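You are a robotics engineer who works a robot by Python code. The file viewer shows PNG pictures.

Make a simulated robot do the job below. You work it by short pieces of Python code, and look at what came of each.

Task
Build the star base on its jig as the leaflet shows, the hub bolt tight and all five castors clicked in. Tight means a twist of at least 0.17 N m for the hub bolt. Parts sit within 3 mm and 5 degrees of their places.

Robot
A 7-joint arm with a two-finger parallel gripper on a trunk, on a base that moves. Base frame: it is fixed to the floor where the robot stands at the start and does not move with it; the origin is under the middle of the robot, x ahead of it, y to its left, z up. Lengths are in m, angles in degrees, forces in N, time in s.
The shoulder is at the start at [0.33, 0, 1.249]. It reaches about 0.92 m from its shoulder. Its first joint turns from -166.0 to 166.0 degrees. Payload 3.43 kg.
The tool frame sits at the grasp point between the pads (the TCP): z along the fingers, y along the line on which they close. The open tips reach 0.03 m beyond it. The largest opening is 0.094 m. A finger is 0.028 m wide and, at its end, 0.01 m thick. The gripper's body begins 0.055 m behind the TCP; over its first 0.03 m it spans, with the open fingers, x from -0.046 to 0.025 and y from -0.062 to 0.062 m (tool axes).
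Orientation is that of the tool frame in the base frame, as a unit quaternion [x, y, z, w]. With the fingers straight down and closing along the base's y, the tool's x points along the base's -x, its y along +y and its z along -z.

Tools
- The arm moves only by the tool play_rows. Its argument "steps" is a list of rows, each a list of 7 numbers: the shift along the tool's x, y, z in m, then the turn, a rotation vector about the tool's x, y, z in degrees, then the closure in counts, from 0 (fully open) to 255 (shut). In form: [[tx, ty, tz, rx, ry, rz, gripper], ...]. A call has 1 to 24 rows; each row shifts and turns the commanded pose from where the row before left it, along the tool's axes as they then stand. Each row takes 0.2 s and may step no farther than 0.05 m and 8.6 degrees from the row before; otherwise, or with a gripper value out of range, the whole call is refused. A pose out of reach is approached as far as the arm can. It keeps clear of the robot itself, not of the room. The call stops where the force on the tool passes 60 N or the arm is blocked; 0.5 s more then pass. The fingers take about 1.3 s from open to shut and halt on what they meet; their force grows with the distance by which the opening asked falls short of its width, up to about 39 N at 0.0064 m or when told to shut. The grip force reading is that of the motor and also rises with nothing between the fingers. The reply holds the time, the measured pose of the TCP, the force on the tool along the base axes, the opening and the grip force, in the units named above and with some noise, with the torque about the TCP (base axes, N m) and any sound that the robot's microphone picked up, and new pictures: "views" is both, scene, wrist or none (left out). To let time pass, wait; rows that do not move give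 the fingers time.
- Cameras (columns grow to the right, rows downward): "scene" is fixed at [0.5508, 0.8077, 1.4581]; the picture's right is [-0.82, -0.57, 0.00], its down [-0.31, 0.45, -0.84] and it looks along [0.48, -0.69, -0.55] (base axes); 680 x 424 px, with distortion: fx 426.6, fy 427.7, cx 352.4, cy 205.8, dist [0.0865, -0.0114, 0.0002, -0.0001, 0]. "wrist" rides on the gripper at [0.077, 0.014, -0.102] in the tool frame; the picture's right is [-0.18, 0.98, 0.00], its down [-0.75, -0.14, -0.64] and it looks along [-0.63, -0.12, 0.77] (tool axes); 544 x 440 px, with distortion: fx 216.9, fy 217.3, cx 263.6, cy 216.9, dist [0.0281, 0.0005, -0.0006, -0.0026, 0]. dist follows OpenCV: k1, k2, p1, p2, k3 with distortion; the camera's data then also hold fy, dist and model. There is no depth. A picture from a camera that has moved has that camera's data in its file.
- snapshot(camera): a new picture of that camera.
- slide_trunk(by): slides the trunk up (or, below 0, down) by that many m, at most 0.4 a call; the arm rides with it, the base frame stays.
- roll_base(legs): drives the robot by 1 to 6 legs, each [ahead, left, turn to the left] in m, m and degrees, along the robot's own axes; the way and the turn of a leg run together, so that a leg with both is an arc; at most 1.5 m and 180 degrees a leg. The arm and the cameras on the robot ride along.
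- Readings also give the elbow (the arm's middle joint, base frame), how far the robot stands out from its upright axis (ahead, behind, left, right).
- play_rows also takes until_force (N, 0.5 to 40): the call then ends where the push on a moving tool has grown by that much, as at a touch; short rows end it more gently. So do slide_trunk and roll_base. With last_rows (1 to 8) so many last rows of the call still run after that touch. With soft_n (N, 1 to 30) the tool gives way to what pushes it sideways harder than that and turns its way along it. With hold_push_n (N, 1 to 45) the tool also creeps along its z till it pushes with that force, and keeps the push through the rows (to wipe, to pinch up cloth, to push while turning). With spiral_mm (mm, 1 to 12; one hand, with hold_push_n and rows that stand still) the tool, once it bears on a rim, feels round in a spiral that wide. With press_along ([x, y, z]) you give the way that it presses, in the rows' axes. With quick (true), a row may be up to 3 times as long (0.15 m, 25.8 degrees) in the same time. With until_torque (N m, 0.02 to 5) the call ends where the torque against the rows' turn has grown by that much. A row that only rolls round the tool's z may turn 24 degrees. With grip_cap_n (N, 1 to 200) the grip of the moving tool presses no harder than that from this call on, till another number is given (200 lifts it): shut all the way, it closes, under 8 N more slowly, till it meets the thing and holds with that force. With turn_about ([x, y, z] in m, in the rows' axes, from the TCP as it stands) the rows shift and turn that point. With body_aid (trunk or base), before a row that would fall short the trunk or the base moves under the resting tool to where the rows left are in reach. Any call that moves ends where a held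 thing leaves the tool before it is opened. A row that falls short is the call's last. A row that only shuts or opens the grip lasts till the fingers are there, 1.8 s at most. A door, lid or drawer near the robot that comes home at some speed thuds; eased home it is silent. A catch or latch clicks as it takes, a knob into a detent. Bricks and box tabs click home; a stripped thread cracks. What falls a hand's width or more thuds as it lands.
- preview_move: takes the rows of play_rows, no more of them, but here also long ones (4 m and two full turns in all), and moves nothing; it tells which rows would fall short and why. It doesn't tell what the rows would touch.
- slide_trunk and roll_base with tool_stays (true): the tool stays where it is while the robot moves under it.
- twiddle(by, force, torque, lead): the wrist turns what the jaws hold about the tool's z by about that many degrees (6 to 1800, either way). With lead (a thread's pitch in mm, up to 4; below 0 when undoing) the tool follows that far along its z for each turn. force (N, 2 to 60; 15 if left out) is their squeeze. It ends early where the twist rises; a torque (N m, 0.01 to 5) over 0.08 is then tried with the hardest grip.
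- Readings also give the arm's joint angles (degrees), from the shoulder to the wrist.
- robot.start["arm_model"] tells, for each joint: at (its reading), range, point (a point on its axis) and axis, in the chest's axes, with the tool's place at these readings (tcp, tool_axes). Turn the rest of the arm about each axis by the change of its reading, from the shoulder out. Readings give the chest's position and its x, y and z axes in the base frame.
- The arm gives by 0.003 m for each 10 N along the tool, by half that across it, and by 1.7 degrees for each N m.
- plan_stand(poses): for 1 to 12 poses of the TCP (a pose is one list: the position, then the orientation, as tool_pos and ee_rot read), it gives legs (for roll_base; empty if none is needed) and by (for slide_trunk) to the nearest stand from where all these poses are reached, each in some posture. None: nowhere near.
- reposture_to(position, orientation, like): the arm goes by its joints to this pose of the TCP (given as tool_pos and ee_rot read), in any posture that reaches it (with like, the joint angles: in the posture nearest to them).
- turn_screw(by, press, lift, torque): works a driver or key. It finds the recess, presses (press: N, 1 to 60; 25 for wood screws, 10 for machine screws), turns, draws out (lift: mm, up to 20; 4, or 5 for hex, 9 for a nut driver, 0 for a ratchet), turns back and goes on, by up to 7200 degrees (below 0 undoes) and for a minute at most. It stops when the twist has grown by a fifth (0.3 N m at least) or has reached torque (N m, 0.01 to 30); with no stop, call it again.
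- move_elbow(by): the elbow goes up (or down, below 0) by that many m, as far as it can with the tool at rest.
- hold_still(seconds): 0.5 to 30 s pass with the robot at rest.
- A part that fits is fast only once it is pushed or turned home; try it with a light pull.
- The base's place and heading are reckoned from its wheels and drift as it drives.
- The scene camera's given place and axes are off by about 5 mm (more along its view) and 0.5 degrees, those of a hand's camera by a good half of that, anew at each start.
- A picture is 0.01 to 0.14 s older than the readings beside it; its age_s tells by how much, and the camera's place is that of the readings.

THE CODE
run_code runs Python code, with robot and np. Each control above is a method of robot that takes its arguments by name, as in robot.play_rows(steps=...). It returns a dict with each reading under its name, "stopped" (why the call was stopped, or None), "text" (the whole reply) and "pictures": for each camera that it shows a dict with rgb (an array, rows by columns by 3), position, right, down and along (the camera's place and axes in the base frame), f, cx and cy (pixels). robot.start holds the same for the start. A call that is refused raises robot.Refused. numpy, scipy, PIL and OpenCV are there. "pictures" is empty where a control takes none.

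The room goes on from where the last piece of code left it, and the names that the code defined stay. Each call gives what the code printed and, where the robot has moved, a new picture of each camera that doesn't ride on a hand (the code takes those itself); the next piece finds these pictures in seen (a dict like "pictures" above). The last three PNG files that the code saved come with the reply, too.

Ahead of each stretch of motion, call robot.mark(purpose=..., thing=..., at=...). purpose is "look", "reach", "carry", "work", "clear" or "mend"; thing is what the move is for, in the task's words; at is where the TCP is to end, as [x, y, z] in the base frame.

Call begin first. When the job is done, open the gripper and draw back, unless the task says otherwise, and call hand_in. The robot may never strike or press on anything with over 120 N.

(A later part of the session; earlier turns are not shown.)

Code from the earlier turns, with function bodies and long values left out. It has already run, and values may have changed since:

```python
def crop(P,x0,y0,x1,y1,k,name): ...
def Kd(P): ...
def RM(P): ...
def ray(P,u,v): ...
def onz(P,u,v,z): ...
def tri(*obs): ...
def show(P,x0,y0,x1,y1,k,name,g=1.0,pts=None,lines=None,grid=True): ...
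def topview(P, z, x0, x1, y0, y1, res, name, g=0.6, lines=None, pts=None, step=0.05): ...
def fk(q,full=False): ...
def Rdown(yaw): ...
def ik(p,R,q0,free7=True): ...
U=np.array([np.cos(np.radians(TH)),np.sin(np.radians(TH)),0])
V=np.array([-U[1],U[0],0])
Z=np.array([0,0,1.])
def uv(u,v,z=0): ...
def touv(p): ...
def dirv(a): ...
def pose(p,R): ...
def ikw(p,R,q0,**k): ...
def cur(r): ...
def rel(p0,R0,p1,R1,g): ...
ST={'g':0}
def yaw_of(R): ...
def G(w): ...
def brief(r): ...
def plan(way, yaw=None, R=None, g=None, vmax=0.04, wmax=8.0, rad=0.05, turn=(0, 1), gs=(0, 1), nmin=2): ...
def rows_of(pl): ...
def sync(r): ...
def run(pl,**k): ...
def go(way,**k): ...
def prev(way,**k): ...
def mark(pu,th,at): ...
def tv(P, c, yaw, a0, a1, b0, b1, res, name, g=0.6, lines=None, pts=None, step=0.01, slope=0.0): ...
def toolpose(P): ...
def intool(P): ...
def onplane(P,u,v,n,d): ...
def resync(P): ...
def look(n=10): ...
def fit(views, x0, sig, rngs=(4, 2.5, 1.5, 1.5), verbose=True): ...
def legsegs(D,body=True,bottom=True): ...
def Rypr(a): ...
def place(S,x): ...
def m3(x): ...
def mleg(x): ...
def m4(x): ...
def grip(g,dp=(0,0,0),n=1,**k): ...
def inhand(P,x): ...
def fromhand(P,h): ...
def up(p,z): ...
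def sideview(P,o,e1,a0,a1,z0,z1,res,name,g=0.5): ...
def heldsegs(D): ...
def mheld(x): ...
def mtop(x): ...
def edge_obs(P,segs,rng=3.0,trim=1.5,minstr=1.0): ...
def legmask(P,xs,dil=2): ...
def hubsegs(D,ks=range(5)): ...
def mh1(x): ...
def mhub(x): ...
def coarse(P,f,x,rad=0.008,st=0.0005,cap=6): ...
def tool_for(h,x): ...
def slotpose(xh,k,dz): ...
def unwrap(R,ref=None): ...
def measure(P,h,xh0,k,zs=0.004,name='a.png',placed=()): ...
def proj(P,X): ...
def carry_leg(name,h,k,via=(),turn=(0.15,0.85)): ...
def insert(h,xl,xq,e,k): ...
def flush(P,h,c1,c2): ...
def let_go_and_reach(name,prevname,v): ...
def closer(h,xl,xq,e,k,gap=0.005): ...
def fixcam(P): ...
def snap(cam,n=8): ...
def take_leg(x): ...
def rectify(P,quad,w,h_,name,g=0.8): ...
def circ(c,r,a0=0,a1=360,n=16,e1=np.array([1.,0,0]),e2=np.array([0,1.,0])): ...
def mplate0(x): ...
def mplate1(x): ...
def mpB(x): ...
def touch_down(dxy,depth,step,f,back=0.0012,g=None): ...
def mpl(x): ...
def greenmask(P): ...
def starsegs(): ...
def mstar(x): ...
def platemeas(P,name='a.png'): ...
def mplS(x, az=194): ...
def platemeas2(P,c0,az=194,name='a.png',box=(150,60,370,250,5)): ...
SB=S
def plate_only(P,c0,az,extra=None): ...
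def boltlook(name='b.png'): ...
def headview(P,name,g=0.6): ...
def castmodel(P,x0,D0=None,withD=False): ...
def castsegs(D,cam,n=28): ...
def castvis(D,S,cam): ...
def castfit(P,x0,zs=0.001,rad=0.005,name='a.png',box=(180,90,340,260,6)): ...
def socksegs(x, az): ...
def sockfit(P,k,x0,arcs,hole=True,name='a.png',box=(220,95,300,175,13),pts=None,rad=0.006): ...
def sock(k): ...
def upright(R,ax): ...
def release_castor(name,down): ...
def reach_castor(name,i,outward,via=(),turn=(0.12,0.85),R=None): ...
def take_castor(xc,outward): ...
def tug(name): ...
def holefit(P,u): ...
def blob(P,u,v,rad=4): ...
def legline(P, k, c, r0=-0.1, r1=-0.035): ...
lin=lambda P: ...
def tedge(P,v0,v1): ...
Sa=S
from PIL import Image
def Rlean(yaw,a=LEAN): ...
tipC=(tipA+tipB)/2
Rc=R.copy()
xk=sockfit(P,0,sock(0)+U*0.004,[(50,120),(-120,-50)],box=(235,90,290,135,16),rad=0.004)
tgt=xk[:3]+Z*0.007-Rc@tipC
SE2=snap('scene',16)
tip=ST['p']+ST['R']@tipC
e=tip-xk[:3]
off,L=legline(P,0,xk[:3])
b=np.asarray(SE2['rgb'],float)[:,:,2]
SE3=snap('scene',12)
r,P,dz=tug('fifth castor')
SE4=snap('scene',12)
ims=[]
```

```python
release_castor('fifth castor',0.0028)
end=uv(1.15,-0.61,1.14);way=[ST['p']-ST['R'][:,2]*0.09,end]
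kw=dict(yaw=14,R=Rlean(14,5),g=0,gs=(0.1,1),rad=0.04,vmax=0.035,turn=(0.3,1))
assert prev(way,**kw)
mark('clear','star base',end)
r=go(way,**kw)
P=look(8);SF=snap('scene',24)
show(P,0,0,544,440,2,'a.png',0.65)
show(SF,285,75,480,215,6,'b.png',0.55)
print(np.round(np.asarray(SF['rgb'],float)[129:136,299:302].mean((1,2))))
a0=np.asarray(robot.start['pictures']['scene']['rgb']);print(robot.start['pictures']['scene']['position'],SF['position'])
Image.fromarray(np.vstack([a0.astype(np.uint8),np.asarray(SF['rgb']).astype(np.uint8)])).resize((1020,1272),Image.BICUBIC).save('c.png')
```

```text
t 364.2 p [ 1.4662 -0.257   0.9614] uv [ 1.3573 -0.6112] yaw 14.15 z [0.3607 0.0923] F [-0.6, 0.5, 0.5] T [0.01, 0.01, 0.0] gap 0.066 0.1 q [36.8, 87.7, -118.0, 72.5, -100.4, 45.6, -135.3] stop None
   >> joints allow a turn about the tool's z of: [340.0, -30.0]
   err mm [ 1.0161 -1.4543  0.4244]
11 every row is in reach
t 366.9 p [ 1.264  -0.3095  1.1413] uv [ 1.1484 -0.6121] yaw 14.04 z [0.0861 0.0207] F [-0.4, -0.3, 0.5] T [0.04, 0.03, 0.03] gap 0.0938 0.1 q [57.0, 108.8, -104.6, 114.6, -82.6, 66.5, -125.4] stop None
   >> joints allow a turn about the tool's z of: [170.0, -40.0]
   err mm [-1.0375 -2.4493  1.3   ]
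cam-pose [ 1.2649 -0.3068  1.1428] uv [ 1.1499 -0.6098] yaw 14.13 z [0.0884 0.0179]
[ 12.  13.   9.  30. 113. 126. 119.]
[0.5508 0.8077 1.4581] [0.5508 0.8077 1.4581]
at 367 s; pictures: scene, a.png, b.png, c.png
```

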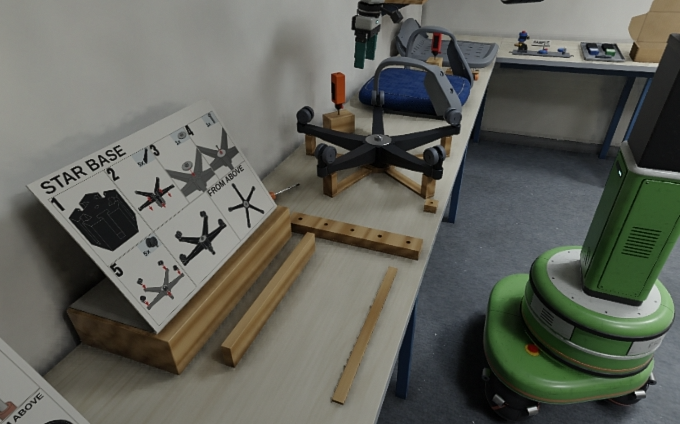

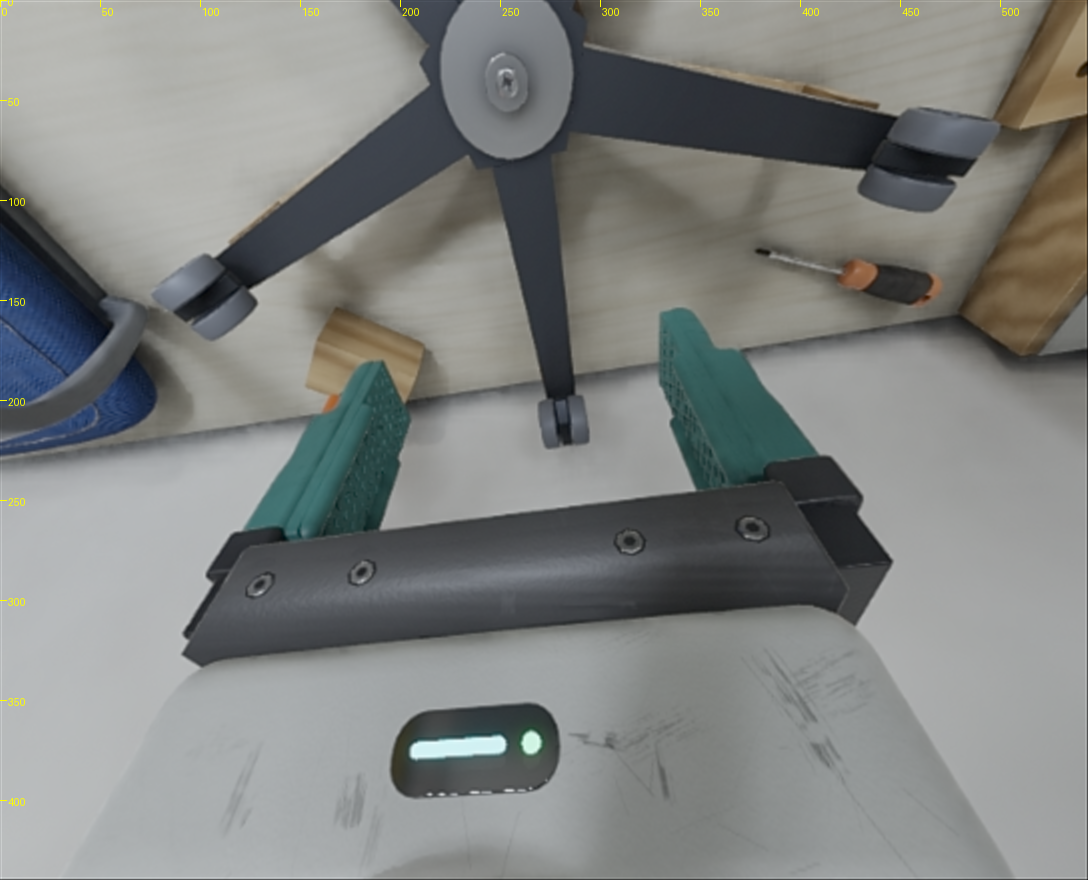

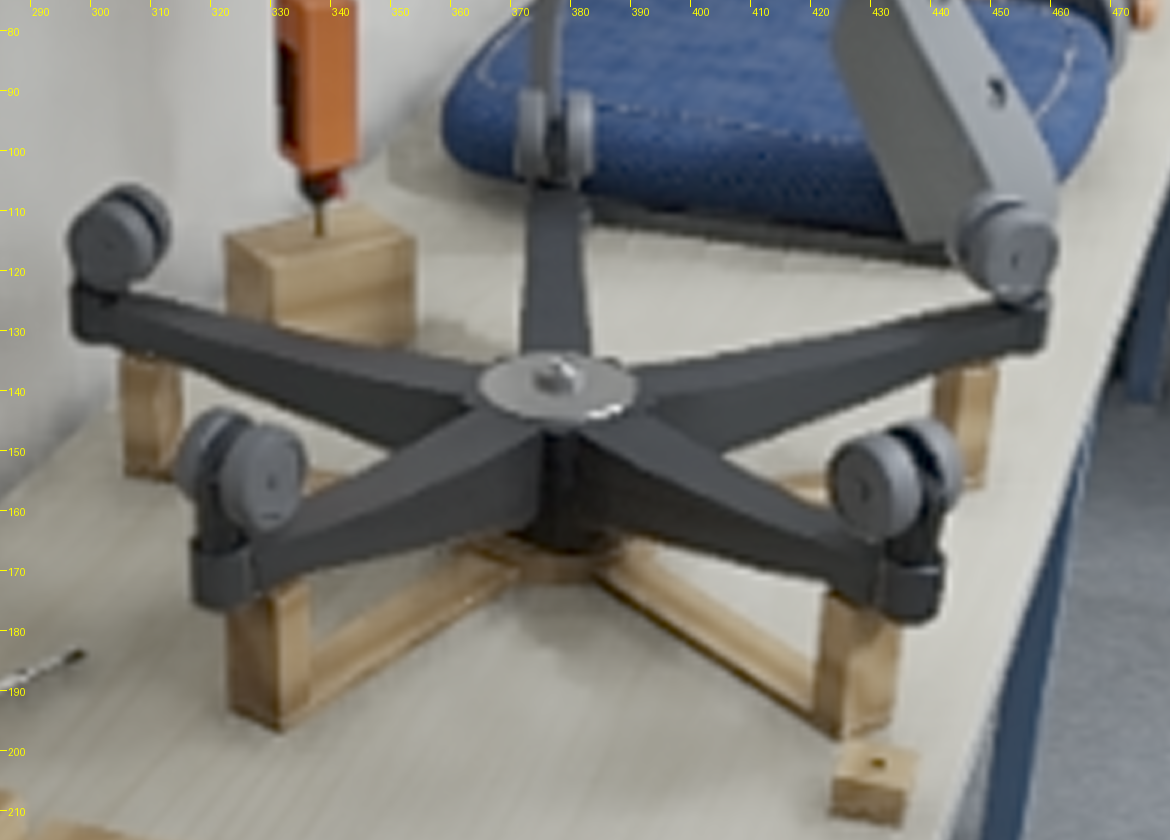

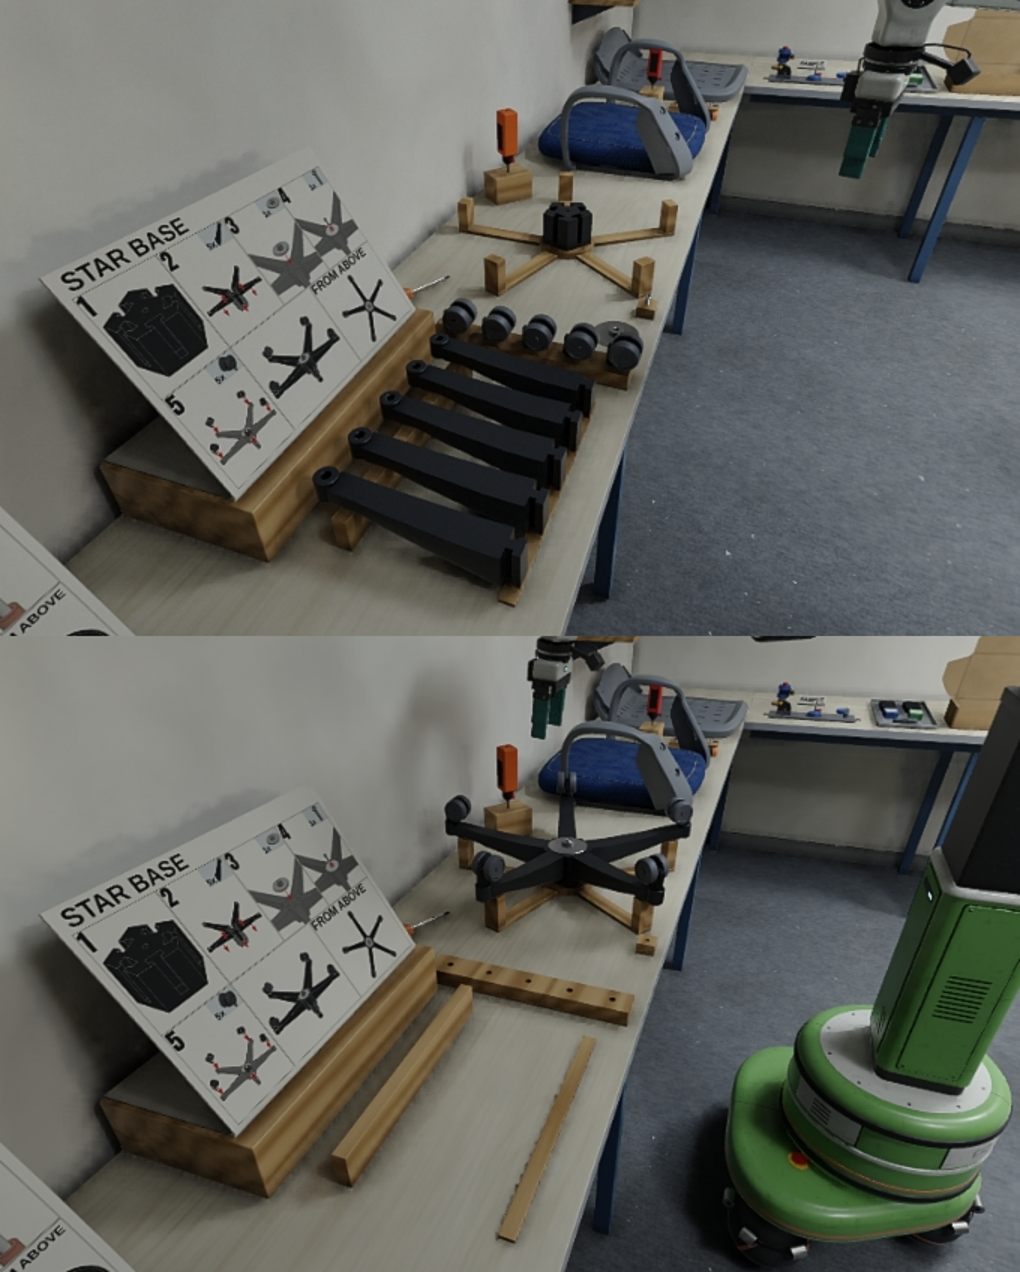

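```python
import cv2
def shift(A,B,box):
    x0,y0,x1,y1=box
    a=np.asarray(A['rgb'],np.float32).mean(2);b=np.asarray(B['rgb'],np.float32).mean(2)
    W=np.array([[1,0,x0],[0,1,y0]],np.float32)
    cc,W=cv2.findTransformECC(a[y0:y1,x0:x1].copy(),b,W,cv2.MOTION_TRANSLATION,(3,100,1e-6),None,1)
    return np.round(W[:,2]-[x0,y0],2),round(cc,3)
for n,box in dict(plate=(362,130,395,150),hubfoot=(366,158,390,174),s0=(293,126,318,140),s1=(314,168,340,184),s2=(418,172,446,186),sm2=(436,128,463,140),driver=(326,70,350,118)).items():
    print(n,shift(SB,SF,box))
print('hub foot vs start',shift(robot.start['pictures']['scene'],SF,(370,163,386,175)))
show(P,215,0,295,90,11,'a.png',0.8)
```

```text
plate (array([-0.04, -0.03]), 0.988)
hubfoot (array([0.64, 0.15]), 0.939)
s0 (array([-0.01,  0.04]), 0.99)
s1 (array([-0.19, -0.05]), 0.979)
s2 (array([-0.45, -0.38]), 0.839)
sm2 (array([ 0.08, -1.68]), 0.787)
driver (array([ 0.  , -0.02]), 0.997)
hub foot vs start (array([1.83, 0.73]), 0.783)
at 367 s; pictures: a.png
```

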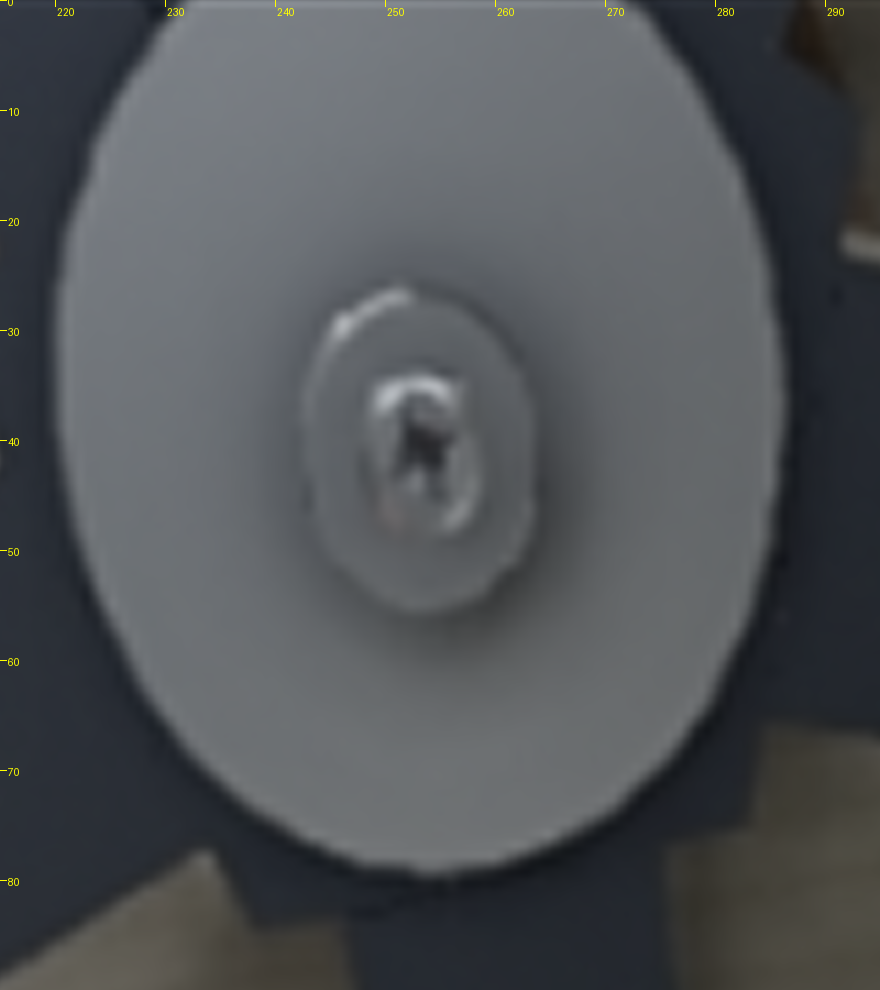

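```python
rows_=[]
for box in [(358,146,398,178),(412,156,452,188),(428,114,468,146)]:
    ims=[]
    for A in [robot.start['pictures']['scene'],Sa,SB,SF]:
        a=np.asarray(A['rgb'],float)[box[1]:box[3],box[0]:box[2]]
        a=np.clip((a/180)**0.55,0,1)*255
        ims.append(np.asarray(Image.fromarray(a.astype(np.uint8)).resize((360,288),Image.BICUBIC)))
    rows_.append(np.hstack(ims))
Image.fromarray(np.vstack(rows_)).save('a.png')
for n,box in dict(hubfoot=(366,160,390,174),s0=(293,126,318,140),s1=(314,168,340,184),s2=(418,172,446,186),sm2=(436,128,463,140)).items():
    print(n,shift(Sa,SF,box))
```

```text
hubfoot (array([-0.02,  0.01]), 0.996)
s0 (array([-0.07,  0.03]), 0.992)
s1 (array([-0.17,  0.02]), 0.978)
s2 (array([-0.,  0.]), 1.0)
sm2 (array([0.  , 0.13]), 0.998)
at 367 s; pictures: a.png
```

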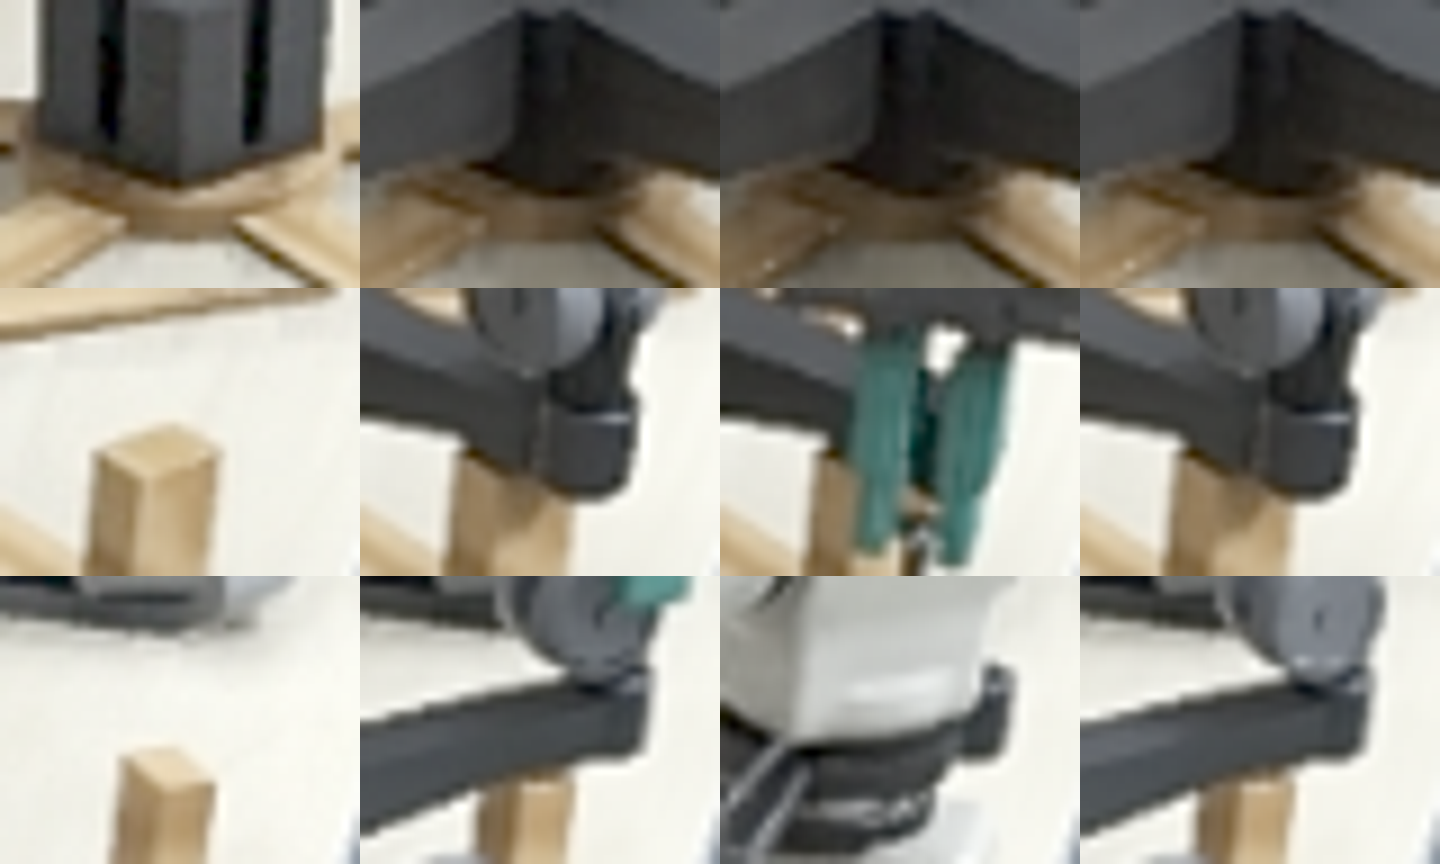

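Request:
hand_in()

```text
Handed in.
```

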